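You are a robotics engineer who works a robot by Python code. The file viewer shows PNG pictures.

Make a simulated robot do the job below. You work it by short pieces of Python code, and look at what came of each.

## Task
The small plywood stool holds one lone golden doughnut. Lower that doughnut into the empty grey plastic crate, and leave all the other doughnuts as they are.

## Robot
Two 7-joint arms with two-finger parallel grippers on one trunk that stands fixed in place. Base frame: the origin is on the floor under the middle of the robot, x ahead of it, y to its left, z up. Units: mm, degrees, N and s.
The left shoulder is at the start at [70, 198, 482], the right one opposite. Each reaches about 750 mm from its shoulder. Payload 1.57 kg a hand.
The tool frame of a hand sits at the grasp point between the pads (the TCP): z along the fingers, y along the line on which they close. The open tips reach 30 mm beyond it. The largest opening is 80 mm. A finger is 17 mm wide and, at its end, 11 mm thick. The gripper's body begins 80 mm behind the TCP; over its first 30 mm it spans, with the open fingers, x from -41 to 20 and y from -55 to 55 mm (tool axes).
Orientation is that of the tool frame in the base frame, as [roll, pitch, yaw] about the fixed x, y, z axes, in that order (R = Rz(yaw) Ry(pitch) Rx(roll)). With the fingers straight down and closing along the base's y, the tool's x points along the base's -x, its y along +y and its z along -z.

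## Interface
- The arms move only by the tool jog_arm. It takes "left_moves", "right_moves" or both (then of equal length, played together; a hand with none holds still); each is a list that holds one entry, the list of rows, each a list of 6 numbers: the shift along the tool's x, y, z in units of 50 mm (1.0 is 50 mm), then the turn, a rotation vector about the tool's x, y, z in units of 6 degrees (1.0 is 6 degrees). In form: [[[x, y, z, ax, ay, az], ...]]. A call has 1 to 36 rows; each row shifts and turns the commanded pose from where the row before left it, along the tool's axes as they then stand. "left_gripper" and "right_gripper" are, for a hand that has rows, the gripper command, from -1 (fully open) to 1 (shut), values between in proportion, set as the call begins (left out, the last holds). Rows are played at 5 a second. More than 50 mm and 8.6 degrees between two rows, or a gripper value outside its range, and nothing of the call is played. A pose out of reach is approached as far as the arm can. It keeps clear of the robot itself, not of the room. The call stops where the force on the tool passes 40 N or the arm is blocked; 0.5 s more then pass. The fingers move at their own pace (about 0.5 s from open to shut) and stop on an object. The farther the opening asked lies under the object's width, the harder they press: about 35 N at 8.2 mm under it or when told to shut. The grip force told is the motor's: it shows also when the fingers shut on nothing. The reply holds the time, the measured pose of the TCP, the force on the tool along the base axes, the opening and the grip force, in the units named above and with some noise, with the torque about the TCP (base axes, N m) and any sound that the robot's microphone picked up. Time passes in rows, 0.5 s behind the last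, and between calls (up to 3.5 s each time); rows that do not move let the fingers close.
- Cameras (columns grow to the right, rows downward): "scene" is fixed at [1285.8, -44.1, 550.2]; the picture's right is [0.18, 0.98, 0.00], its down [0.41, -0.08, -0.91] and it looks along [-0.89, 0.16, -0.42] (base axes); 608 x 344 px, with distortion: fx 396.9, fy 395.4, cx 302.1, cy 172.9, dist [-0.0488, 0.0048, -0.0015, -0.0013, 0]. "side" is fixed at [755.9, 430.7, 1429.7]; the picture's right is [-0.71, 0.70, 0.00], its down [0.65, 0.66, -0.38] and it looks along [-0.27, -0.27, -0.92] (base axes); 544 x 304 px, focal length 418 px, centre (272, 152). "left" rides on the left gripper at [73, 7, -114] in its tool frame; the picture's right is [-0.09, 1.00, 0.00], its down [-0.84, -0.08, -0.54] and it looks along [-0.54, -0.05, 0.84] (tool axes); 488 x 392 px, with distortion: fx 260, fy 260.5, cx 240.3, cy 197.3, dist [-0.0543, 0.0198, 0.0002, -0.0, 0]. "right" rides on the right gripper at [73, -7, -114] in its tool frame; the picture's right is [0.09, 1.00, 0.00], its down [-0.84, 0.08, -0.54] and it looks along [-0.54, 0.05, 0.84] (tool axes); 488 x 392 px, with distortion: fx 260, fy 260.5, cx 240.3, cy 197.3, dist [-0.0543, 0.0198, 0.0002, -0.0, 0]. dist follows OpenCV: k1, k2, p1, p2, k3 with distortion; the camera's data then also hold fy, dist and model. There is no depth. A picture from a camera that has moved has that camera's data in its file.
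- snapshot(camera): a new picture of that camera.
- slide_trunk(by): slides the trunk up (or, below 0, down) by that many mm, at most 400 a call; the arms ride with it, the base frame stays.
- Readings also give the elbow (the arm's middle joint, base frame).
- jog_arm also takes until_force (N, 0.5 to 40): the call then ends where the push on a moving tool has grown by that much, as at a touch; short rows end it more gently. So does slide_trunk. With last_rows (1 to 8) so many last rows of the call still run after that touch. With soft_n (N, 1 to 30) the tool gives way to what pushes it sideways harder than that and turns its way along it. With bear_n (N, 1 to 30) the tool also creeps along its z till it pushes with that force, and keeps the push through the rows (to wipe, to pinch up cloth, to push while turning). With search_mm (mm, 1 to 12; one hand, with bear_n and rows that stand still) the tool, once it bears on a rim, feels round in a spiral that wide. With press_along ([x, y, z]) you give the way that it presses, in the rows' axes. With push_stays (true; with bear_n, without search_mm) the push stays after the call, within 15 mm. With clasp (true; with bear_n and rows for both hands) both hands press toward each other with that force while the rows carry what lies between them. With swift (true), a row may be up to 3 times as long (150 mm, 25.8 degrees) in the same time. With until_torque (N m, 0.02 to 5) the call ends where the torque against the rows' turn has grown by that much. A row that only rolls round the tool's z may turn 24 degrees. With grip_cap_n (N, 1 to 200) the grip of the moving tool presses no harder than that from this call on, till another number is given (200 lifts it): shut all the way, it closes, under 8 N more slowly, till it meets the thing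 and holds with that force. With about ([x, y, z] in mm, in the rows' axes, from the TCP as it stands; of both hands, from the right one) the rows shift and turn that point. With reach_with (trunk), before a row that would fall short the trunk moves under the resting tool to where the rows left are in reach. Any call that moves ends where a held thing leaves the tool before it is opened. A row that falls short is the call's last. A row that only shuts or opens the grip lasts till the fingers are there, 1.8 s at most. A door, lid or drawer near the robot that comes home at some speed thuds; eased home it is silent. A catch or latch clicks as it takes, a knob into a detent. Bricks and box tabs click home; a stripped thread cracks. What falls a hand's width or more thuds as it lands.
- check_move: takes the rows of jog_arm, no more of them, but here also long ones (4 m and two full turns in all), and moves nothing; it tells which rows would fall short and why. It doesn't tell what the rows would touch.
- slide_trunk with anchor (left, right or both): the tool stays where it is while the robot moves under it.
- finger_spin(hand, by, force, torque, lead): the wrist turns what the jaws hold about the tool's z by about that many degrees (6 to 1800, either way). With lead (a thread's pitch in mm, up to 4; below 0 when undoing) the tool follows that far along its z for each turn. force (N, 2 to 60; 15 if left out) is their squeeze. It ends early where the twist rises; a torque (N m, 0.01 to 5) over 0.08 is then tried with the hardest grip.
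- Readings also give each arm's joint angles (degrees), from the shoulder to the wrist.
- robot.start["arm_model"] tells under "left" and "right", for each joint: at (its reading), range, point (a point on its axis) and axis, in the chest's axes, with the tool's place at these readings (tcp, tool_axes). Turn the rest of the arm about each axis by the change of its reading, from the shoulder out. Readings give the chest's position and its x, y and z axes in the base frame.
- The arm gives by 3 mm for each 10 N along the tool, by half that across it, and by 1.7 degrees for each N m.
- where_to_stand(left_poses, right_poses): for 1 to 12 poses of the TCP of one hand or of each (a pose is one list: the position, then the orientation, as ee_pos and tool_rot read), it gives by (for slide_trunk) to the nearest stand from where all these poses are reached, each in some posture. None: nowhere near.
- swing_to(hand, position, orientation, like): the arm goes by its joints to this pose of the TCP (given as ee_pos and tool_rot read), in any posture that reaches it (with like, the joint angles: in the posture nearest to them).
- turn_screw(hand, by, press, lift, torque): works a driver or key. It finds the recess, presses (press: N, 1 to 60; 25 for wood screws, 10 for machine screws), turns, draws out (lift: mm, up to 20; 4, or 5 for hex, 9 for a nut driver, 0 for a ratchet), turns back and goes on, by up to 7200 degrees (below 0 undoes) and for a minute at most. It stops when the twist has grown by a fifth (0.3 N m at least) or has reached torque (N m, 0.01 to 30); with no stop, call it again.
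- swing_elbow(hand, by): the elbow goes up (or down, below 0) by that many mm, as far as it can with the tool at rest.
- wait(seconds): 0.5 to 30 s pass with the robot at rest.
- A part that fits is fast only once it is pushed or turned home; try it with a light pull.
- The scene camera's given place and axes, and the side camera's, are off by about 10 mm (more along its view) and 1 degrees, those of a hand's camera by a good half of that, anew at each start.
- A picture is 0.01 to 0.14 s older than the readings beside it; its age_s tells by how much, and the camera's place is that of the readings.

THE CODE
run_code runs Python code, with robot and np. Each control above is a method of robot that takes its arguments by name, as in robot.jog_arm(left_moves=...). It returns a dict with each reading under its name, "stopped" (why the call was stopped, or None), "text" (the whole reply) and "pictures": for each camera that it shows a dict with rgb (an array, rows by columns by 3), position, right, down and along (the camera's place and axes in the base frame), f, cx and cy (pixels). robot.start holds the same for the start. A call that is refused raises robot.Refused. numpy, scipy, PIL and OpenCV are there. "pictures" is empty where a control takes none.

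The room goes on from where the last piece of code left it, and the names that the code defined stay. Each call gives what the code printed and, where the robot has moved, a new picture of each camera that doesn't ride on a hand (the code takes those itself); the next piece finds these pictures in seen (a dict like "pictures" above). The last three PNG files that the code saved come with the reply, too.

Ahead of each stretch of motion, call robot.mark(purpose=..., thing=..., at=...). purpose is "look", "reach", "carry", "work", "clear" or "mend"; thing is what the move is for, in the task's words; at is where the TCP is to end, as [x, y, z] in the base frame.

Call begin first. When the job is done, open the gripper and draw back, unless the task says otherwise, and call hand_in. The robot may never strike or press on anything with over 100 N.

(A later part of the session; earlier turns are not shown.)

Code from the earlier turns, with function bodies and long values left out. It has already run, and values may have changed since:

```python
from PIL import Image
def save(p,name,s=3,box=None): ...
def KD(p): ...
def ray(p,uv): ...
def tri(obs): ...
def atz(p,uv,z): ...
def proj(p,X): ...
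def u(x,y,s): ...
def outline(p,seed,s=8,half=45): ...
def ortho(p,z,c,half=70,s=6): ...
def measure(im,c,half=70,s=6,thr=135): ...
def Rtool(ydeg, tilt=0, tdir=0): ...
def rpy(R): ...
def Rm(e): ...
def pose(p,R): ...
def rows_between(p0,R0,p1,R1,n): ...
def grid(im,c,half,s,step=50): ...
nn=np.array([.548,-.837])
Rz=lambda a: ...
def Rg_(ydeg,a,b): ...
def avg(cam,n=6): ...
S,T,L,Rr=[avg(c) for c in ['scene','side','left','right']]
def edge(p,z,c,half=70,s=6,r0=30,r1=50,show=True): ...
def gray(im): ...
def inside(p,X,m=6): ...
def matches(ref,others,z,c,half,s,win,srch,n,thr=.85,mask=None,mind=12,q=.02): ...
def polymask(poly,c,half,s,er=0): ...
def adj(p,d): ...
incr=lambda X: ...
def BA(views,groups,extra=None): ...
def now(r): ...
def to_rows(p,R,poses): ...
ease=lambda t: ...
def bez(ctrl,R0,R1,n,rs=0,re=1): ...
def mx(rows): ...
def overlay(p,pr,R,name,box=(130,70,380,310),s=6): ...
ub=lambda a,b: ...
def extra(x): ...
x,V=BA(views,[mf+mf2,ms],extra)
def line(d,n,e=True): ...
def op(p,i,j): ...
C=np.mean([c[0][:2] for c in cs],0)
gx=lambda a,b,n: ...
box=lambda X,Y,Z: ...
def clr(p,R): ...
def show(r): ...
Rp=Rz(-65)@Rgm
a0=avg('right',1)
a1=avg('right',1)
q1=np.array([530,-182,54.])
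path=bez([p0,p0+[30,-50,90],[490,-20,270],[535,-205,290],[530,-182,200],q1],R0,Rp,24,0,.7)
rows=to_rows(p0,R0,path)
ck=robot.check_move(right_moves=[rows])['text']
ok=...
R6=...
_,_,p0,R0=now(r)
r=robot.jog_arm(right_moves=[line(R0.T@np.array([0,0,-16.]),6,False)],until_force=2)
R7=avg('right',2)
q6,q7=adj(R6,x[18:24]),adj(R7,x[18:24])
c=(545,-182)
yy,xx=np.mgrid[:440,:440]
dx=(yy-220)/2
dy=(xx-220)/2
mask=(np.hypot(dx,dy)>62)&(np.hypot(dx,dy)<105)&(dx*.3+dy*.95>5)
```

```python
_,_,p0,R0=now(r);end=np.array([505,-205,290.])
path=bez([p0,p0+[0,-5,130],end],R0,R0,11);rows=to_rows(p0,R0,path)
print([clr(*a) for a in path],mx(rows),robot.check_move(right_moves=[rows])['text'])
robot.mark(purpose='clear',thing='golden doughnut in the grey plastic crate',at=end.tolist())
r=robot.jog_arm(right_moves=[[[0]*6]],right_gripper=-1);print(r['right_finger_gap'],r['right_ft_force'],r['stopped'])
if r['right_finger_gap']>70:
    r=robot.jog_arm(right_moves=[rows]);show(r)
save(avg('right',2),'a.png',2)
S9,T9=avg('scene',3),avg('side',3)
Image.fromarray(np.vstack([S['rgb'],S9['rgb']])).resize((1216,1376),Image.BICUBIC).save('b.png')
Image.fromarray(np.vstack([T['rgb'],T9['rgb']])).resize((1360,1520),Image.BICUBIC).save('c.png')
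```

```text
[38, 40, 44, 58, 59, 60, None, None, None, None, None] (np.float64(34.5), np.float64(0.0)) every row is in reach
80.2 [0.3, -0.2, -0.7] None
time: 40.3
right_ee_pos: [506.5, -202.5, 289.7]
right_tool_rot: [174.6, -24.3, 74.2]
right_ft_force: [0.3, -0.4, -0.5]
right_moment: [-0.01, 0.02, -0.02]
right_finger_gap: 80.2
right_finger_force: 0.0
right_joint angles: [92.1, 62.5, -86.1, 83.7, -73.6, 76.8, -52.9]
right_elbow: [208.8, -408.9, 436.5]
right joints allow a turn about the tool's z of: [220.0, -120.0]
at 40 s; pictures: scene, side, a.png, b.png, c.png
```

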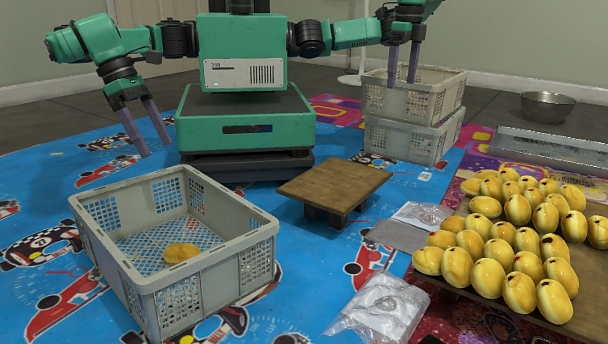

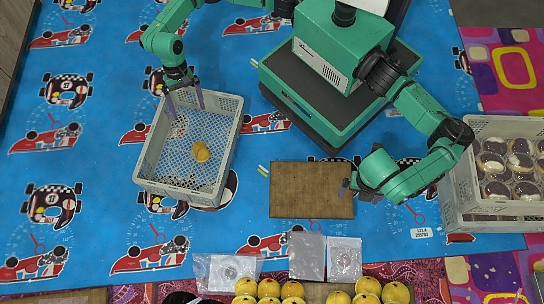

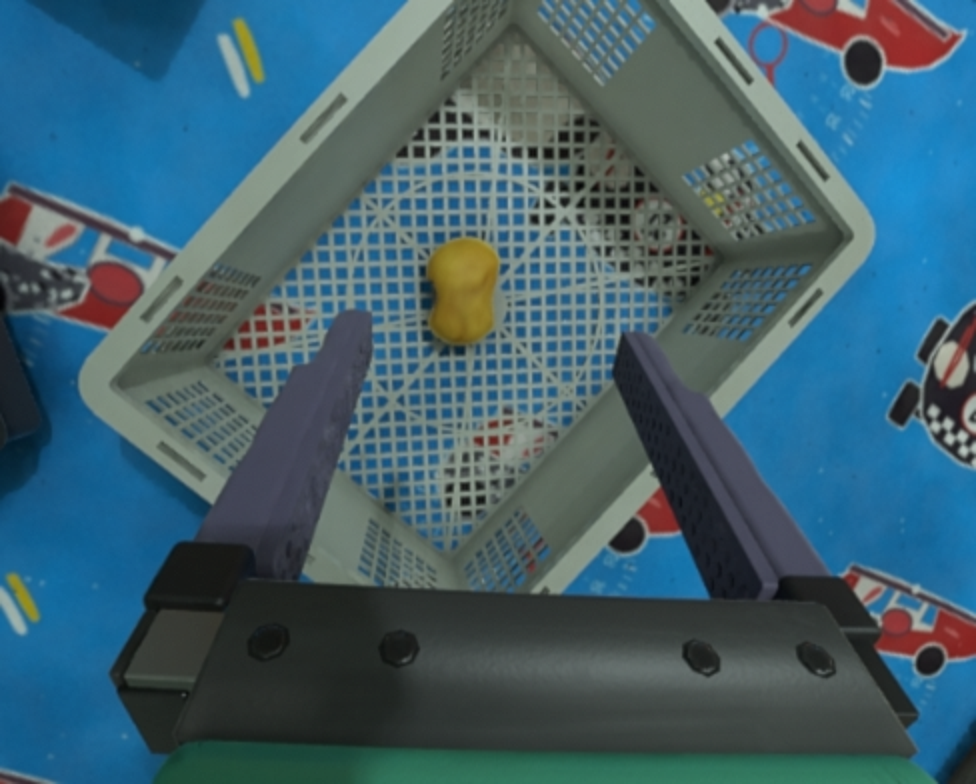

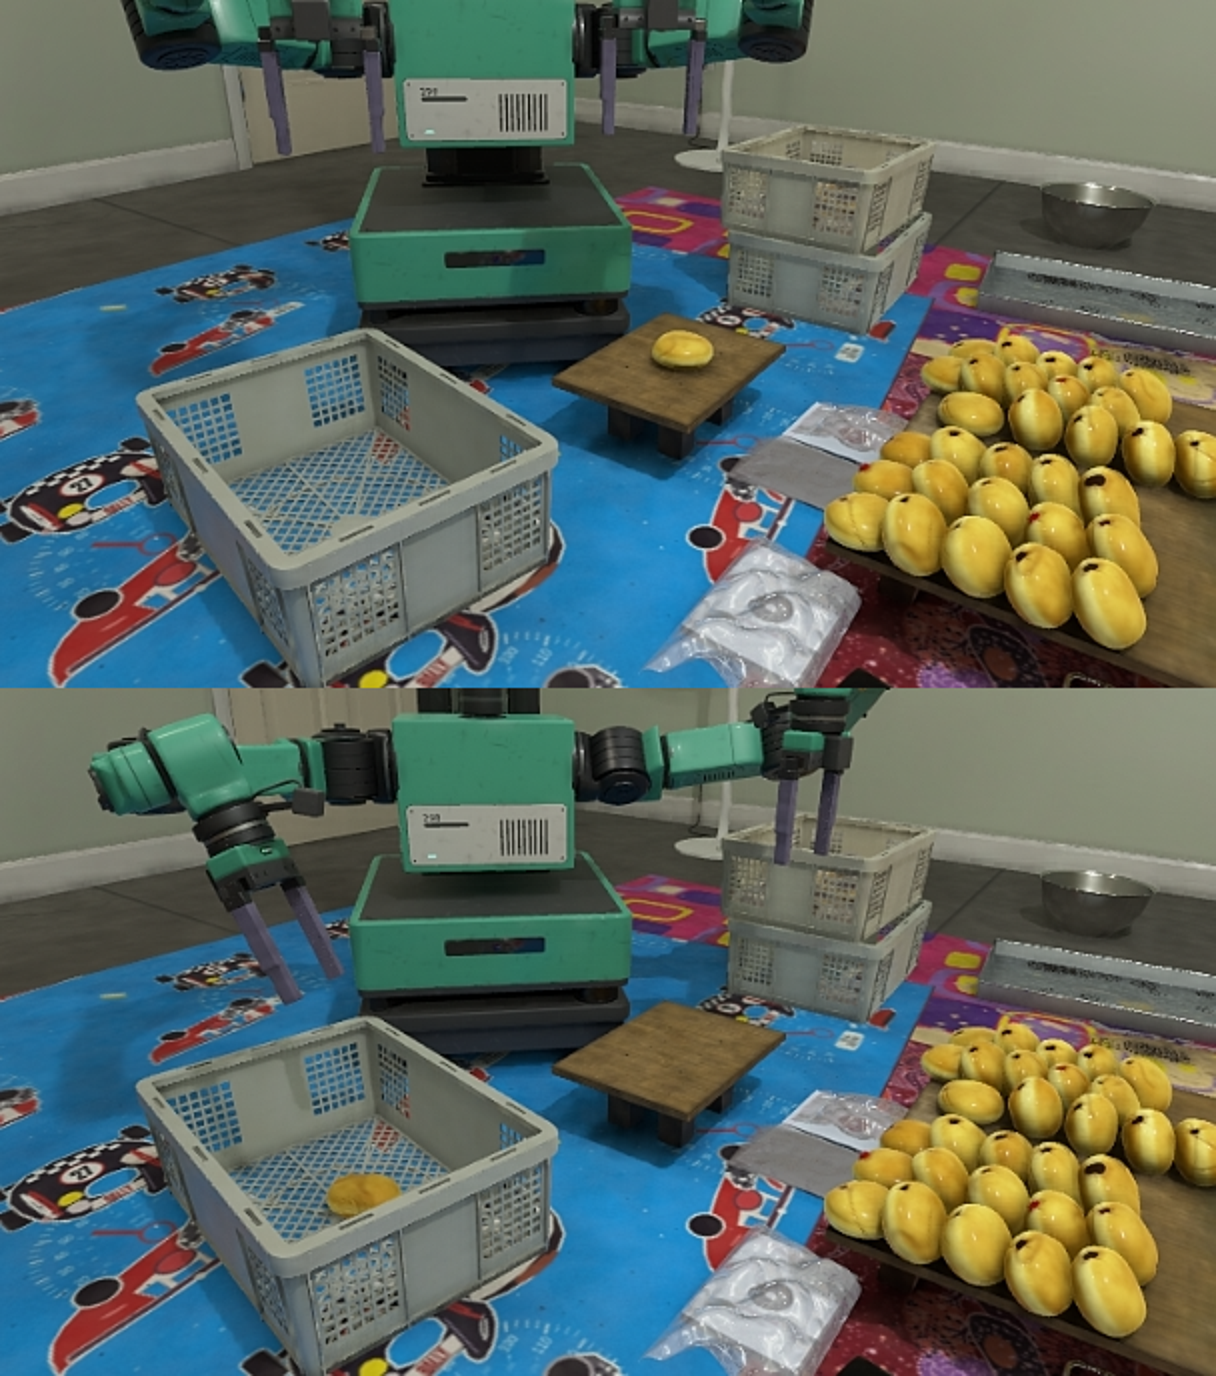

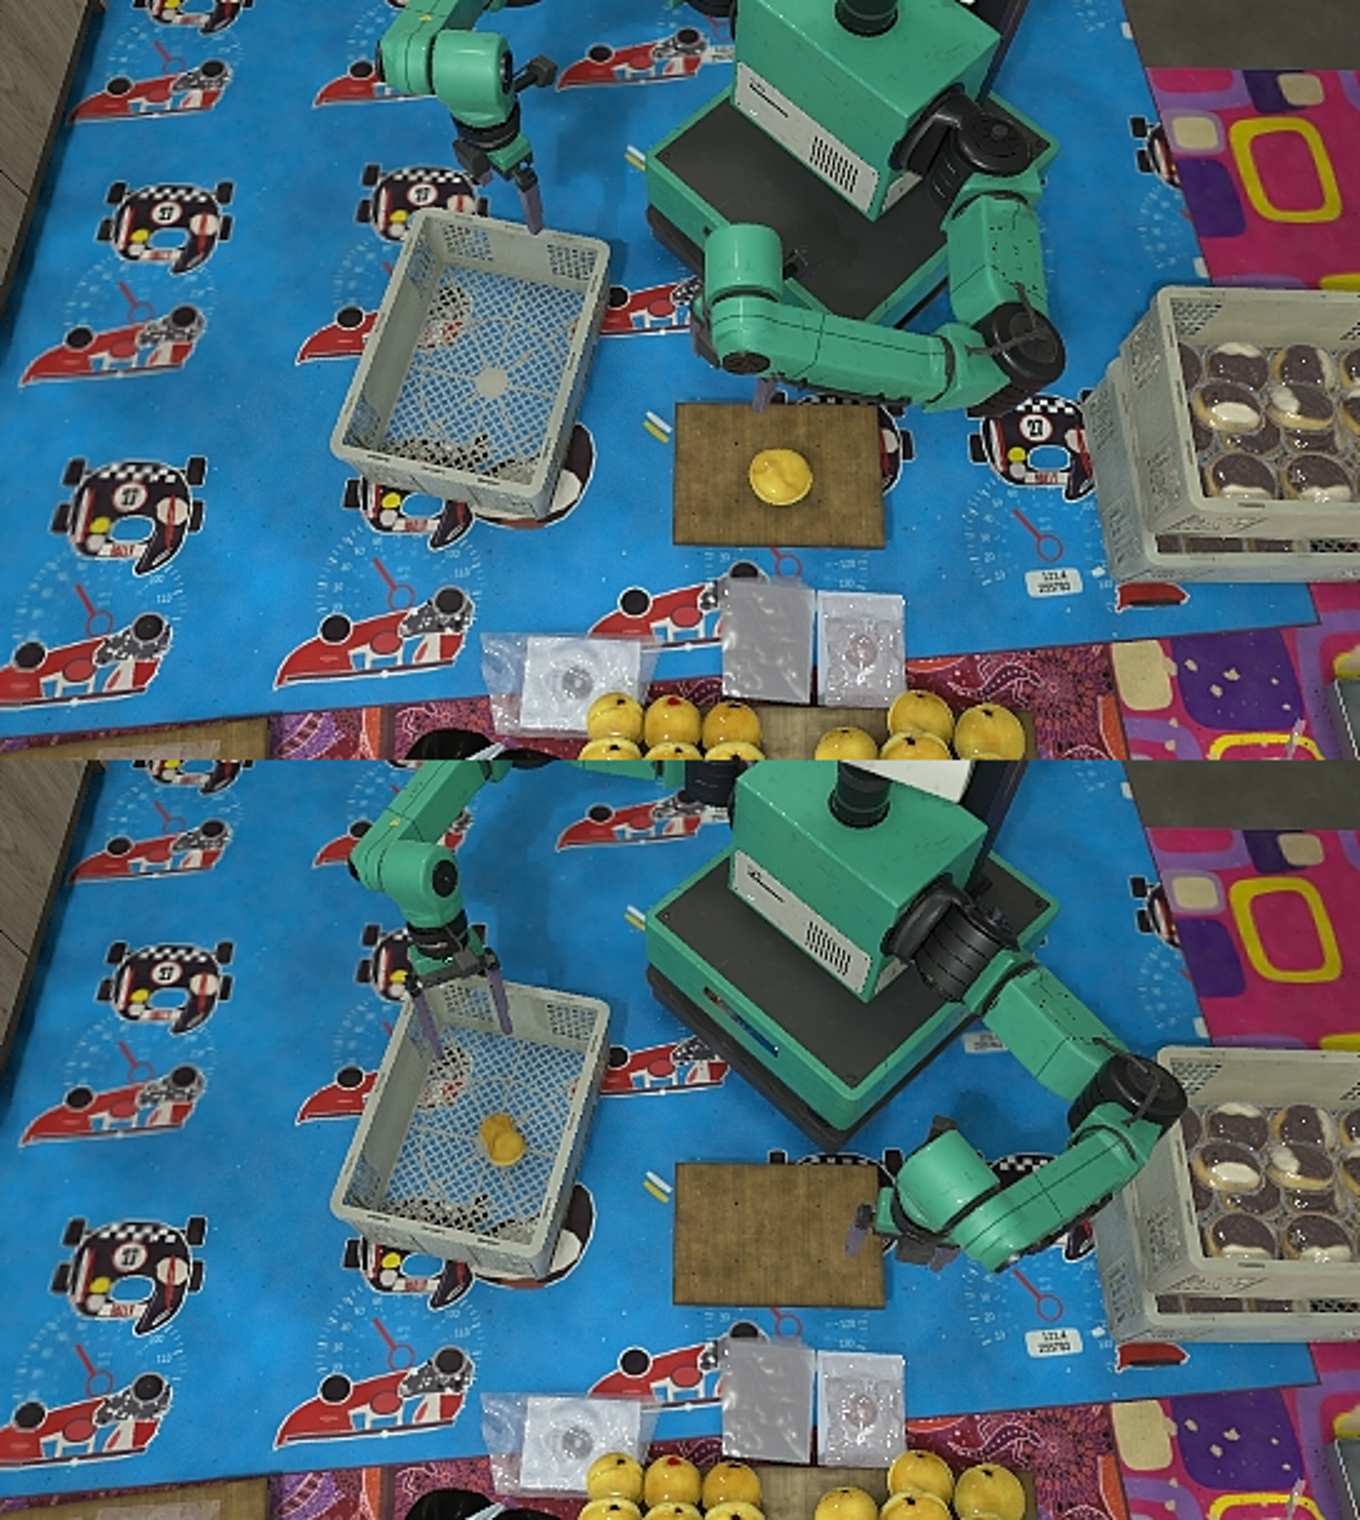

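Request:
hand_in()

```text
Handed in.
```

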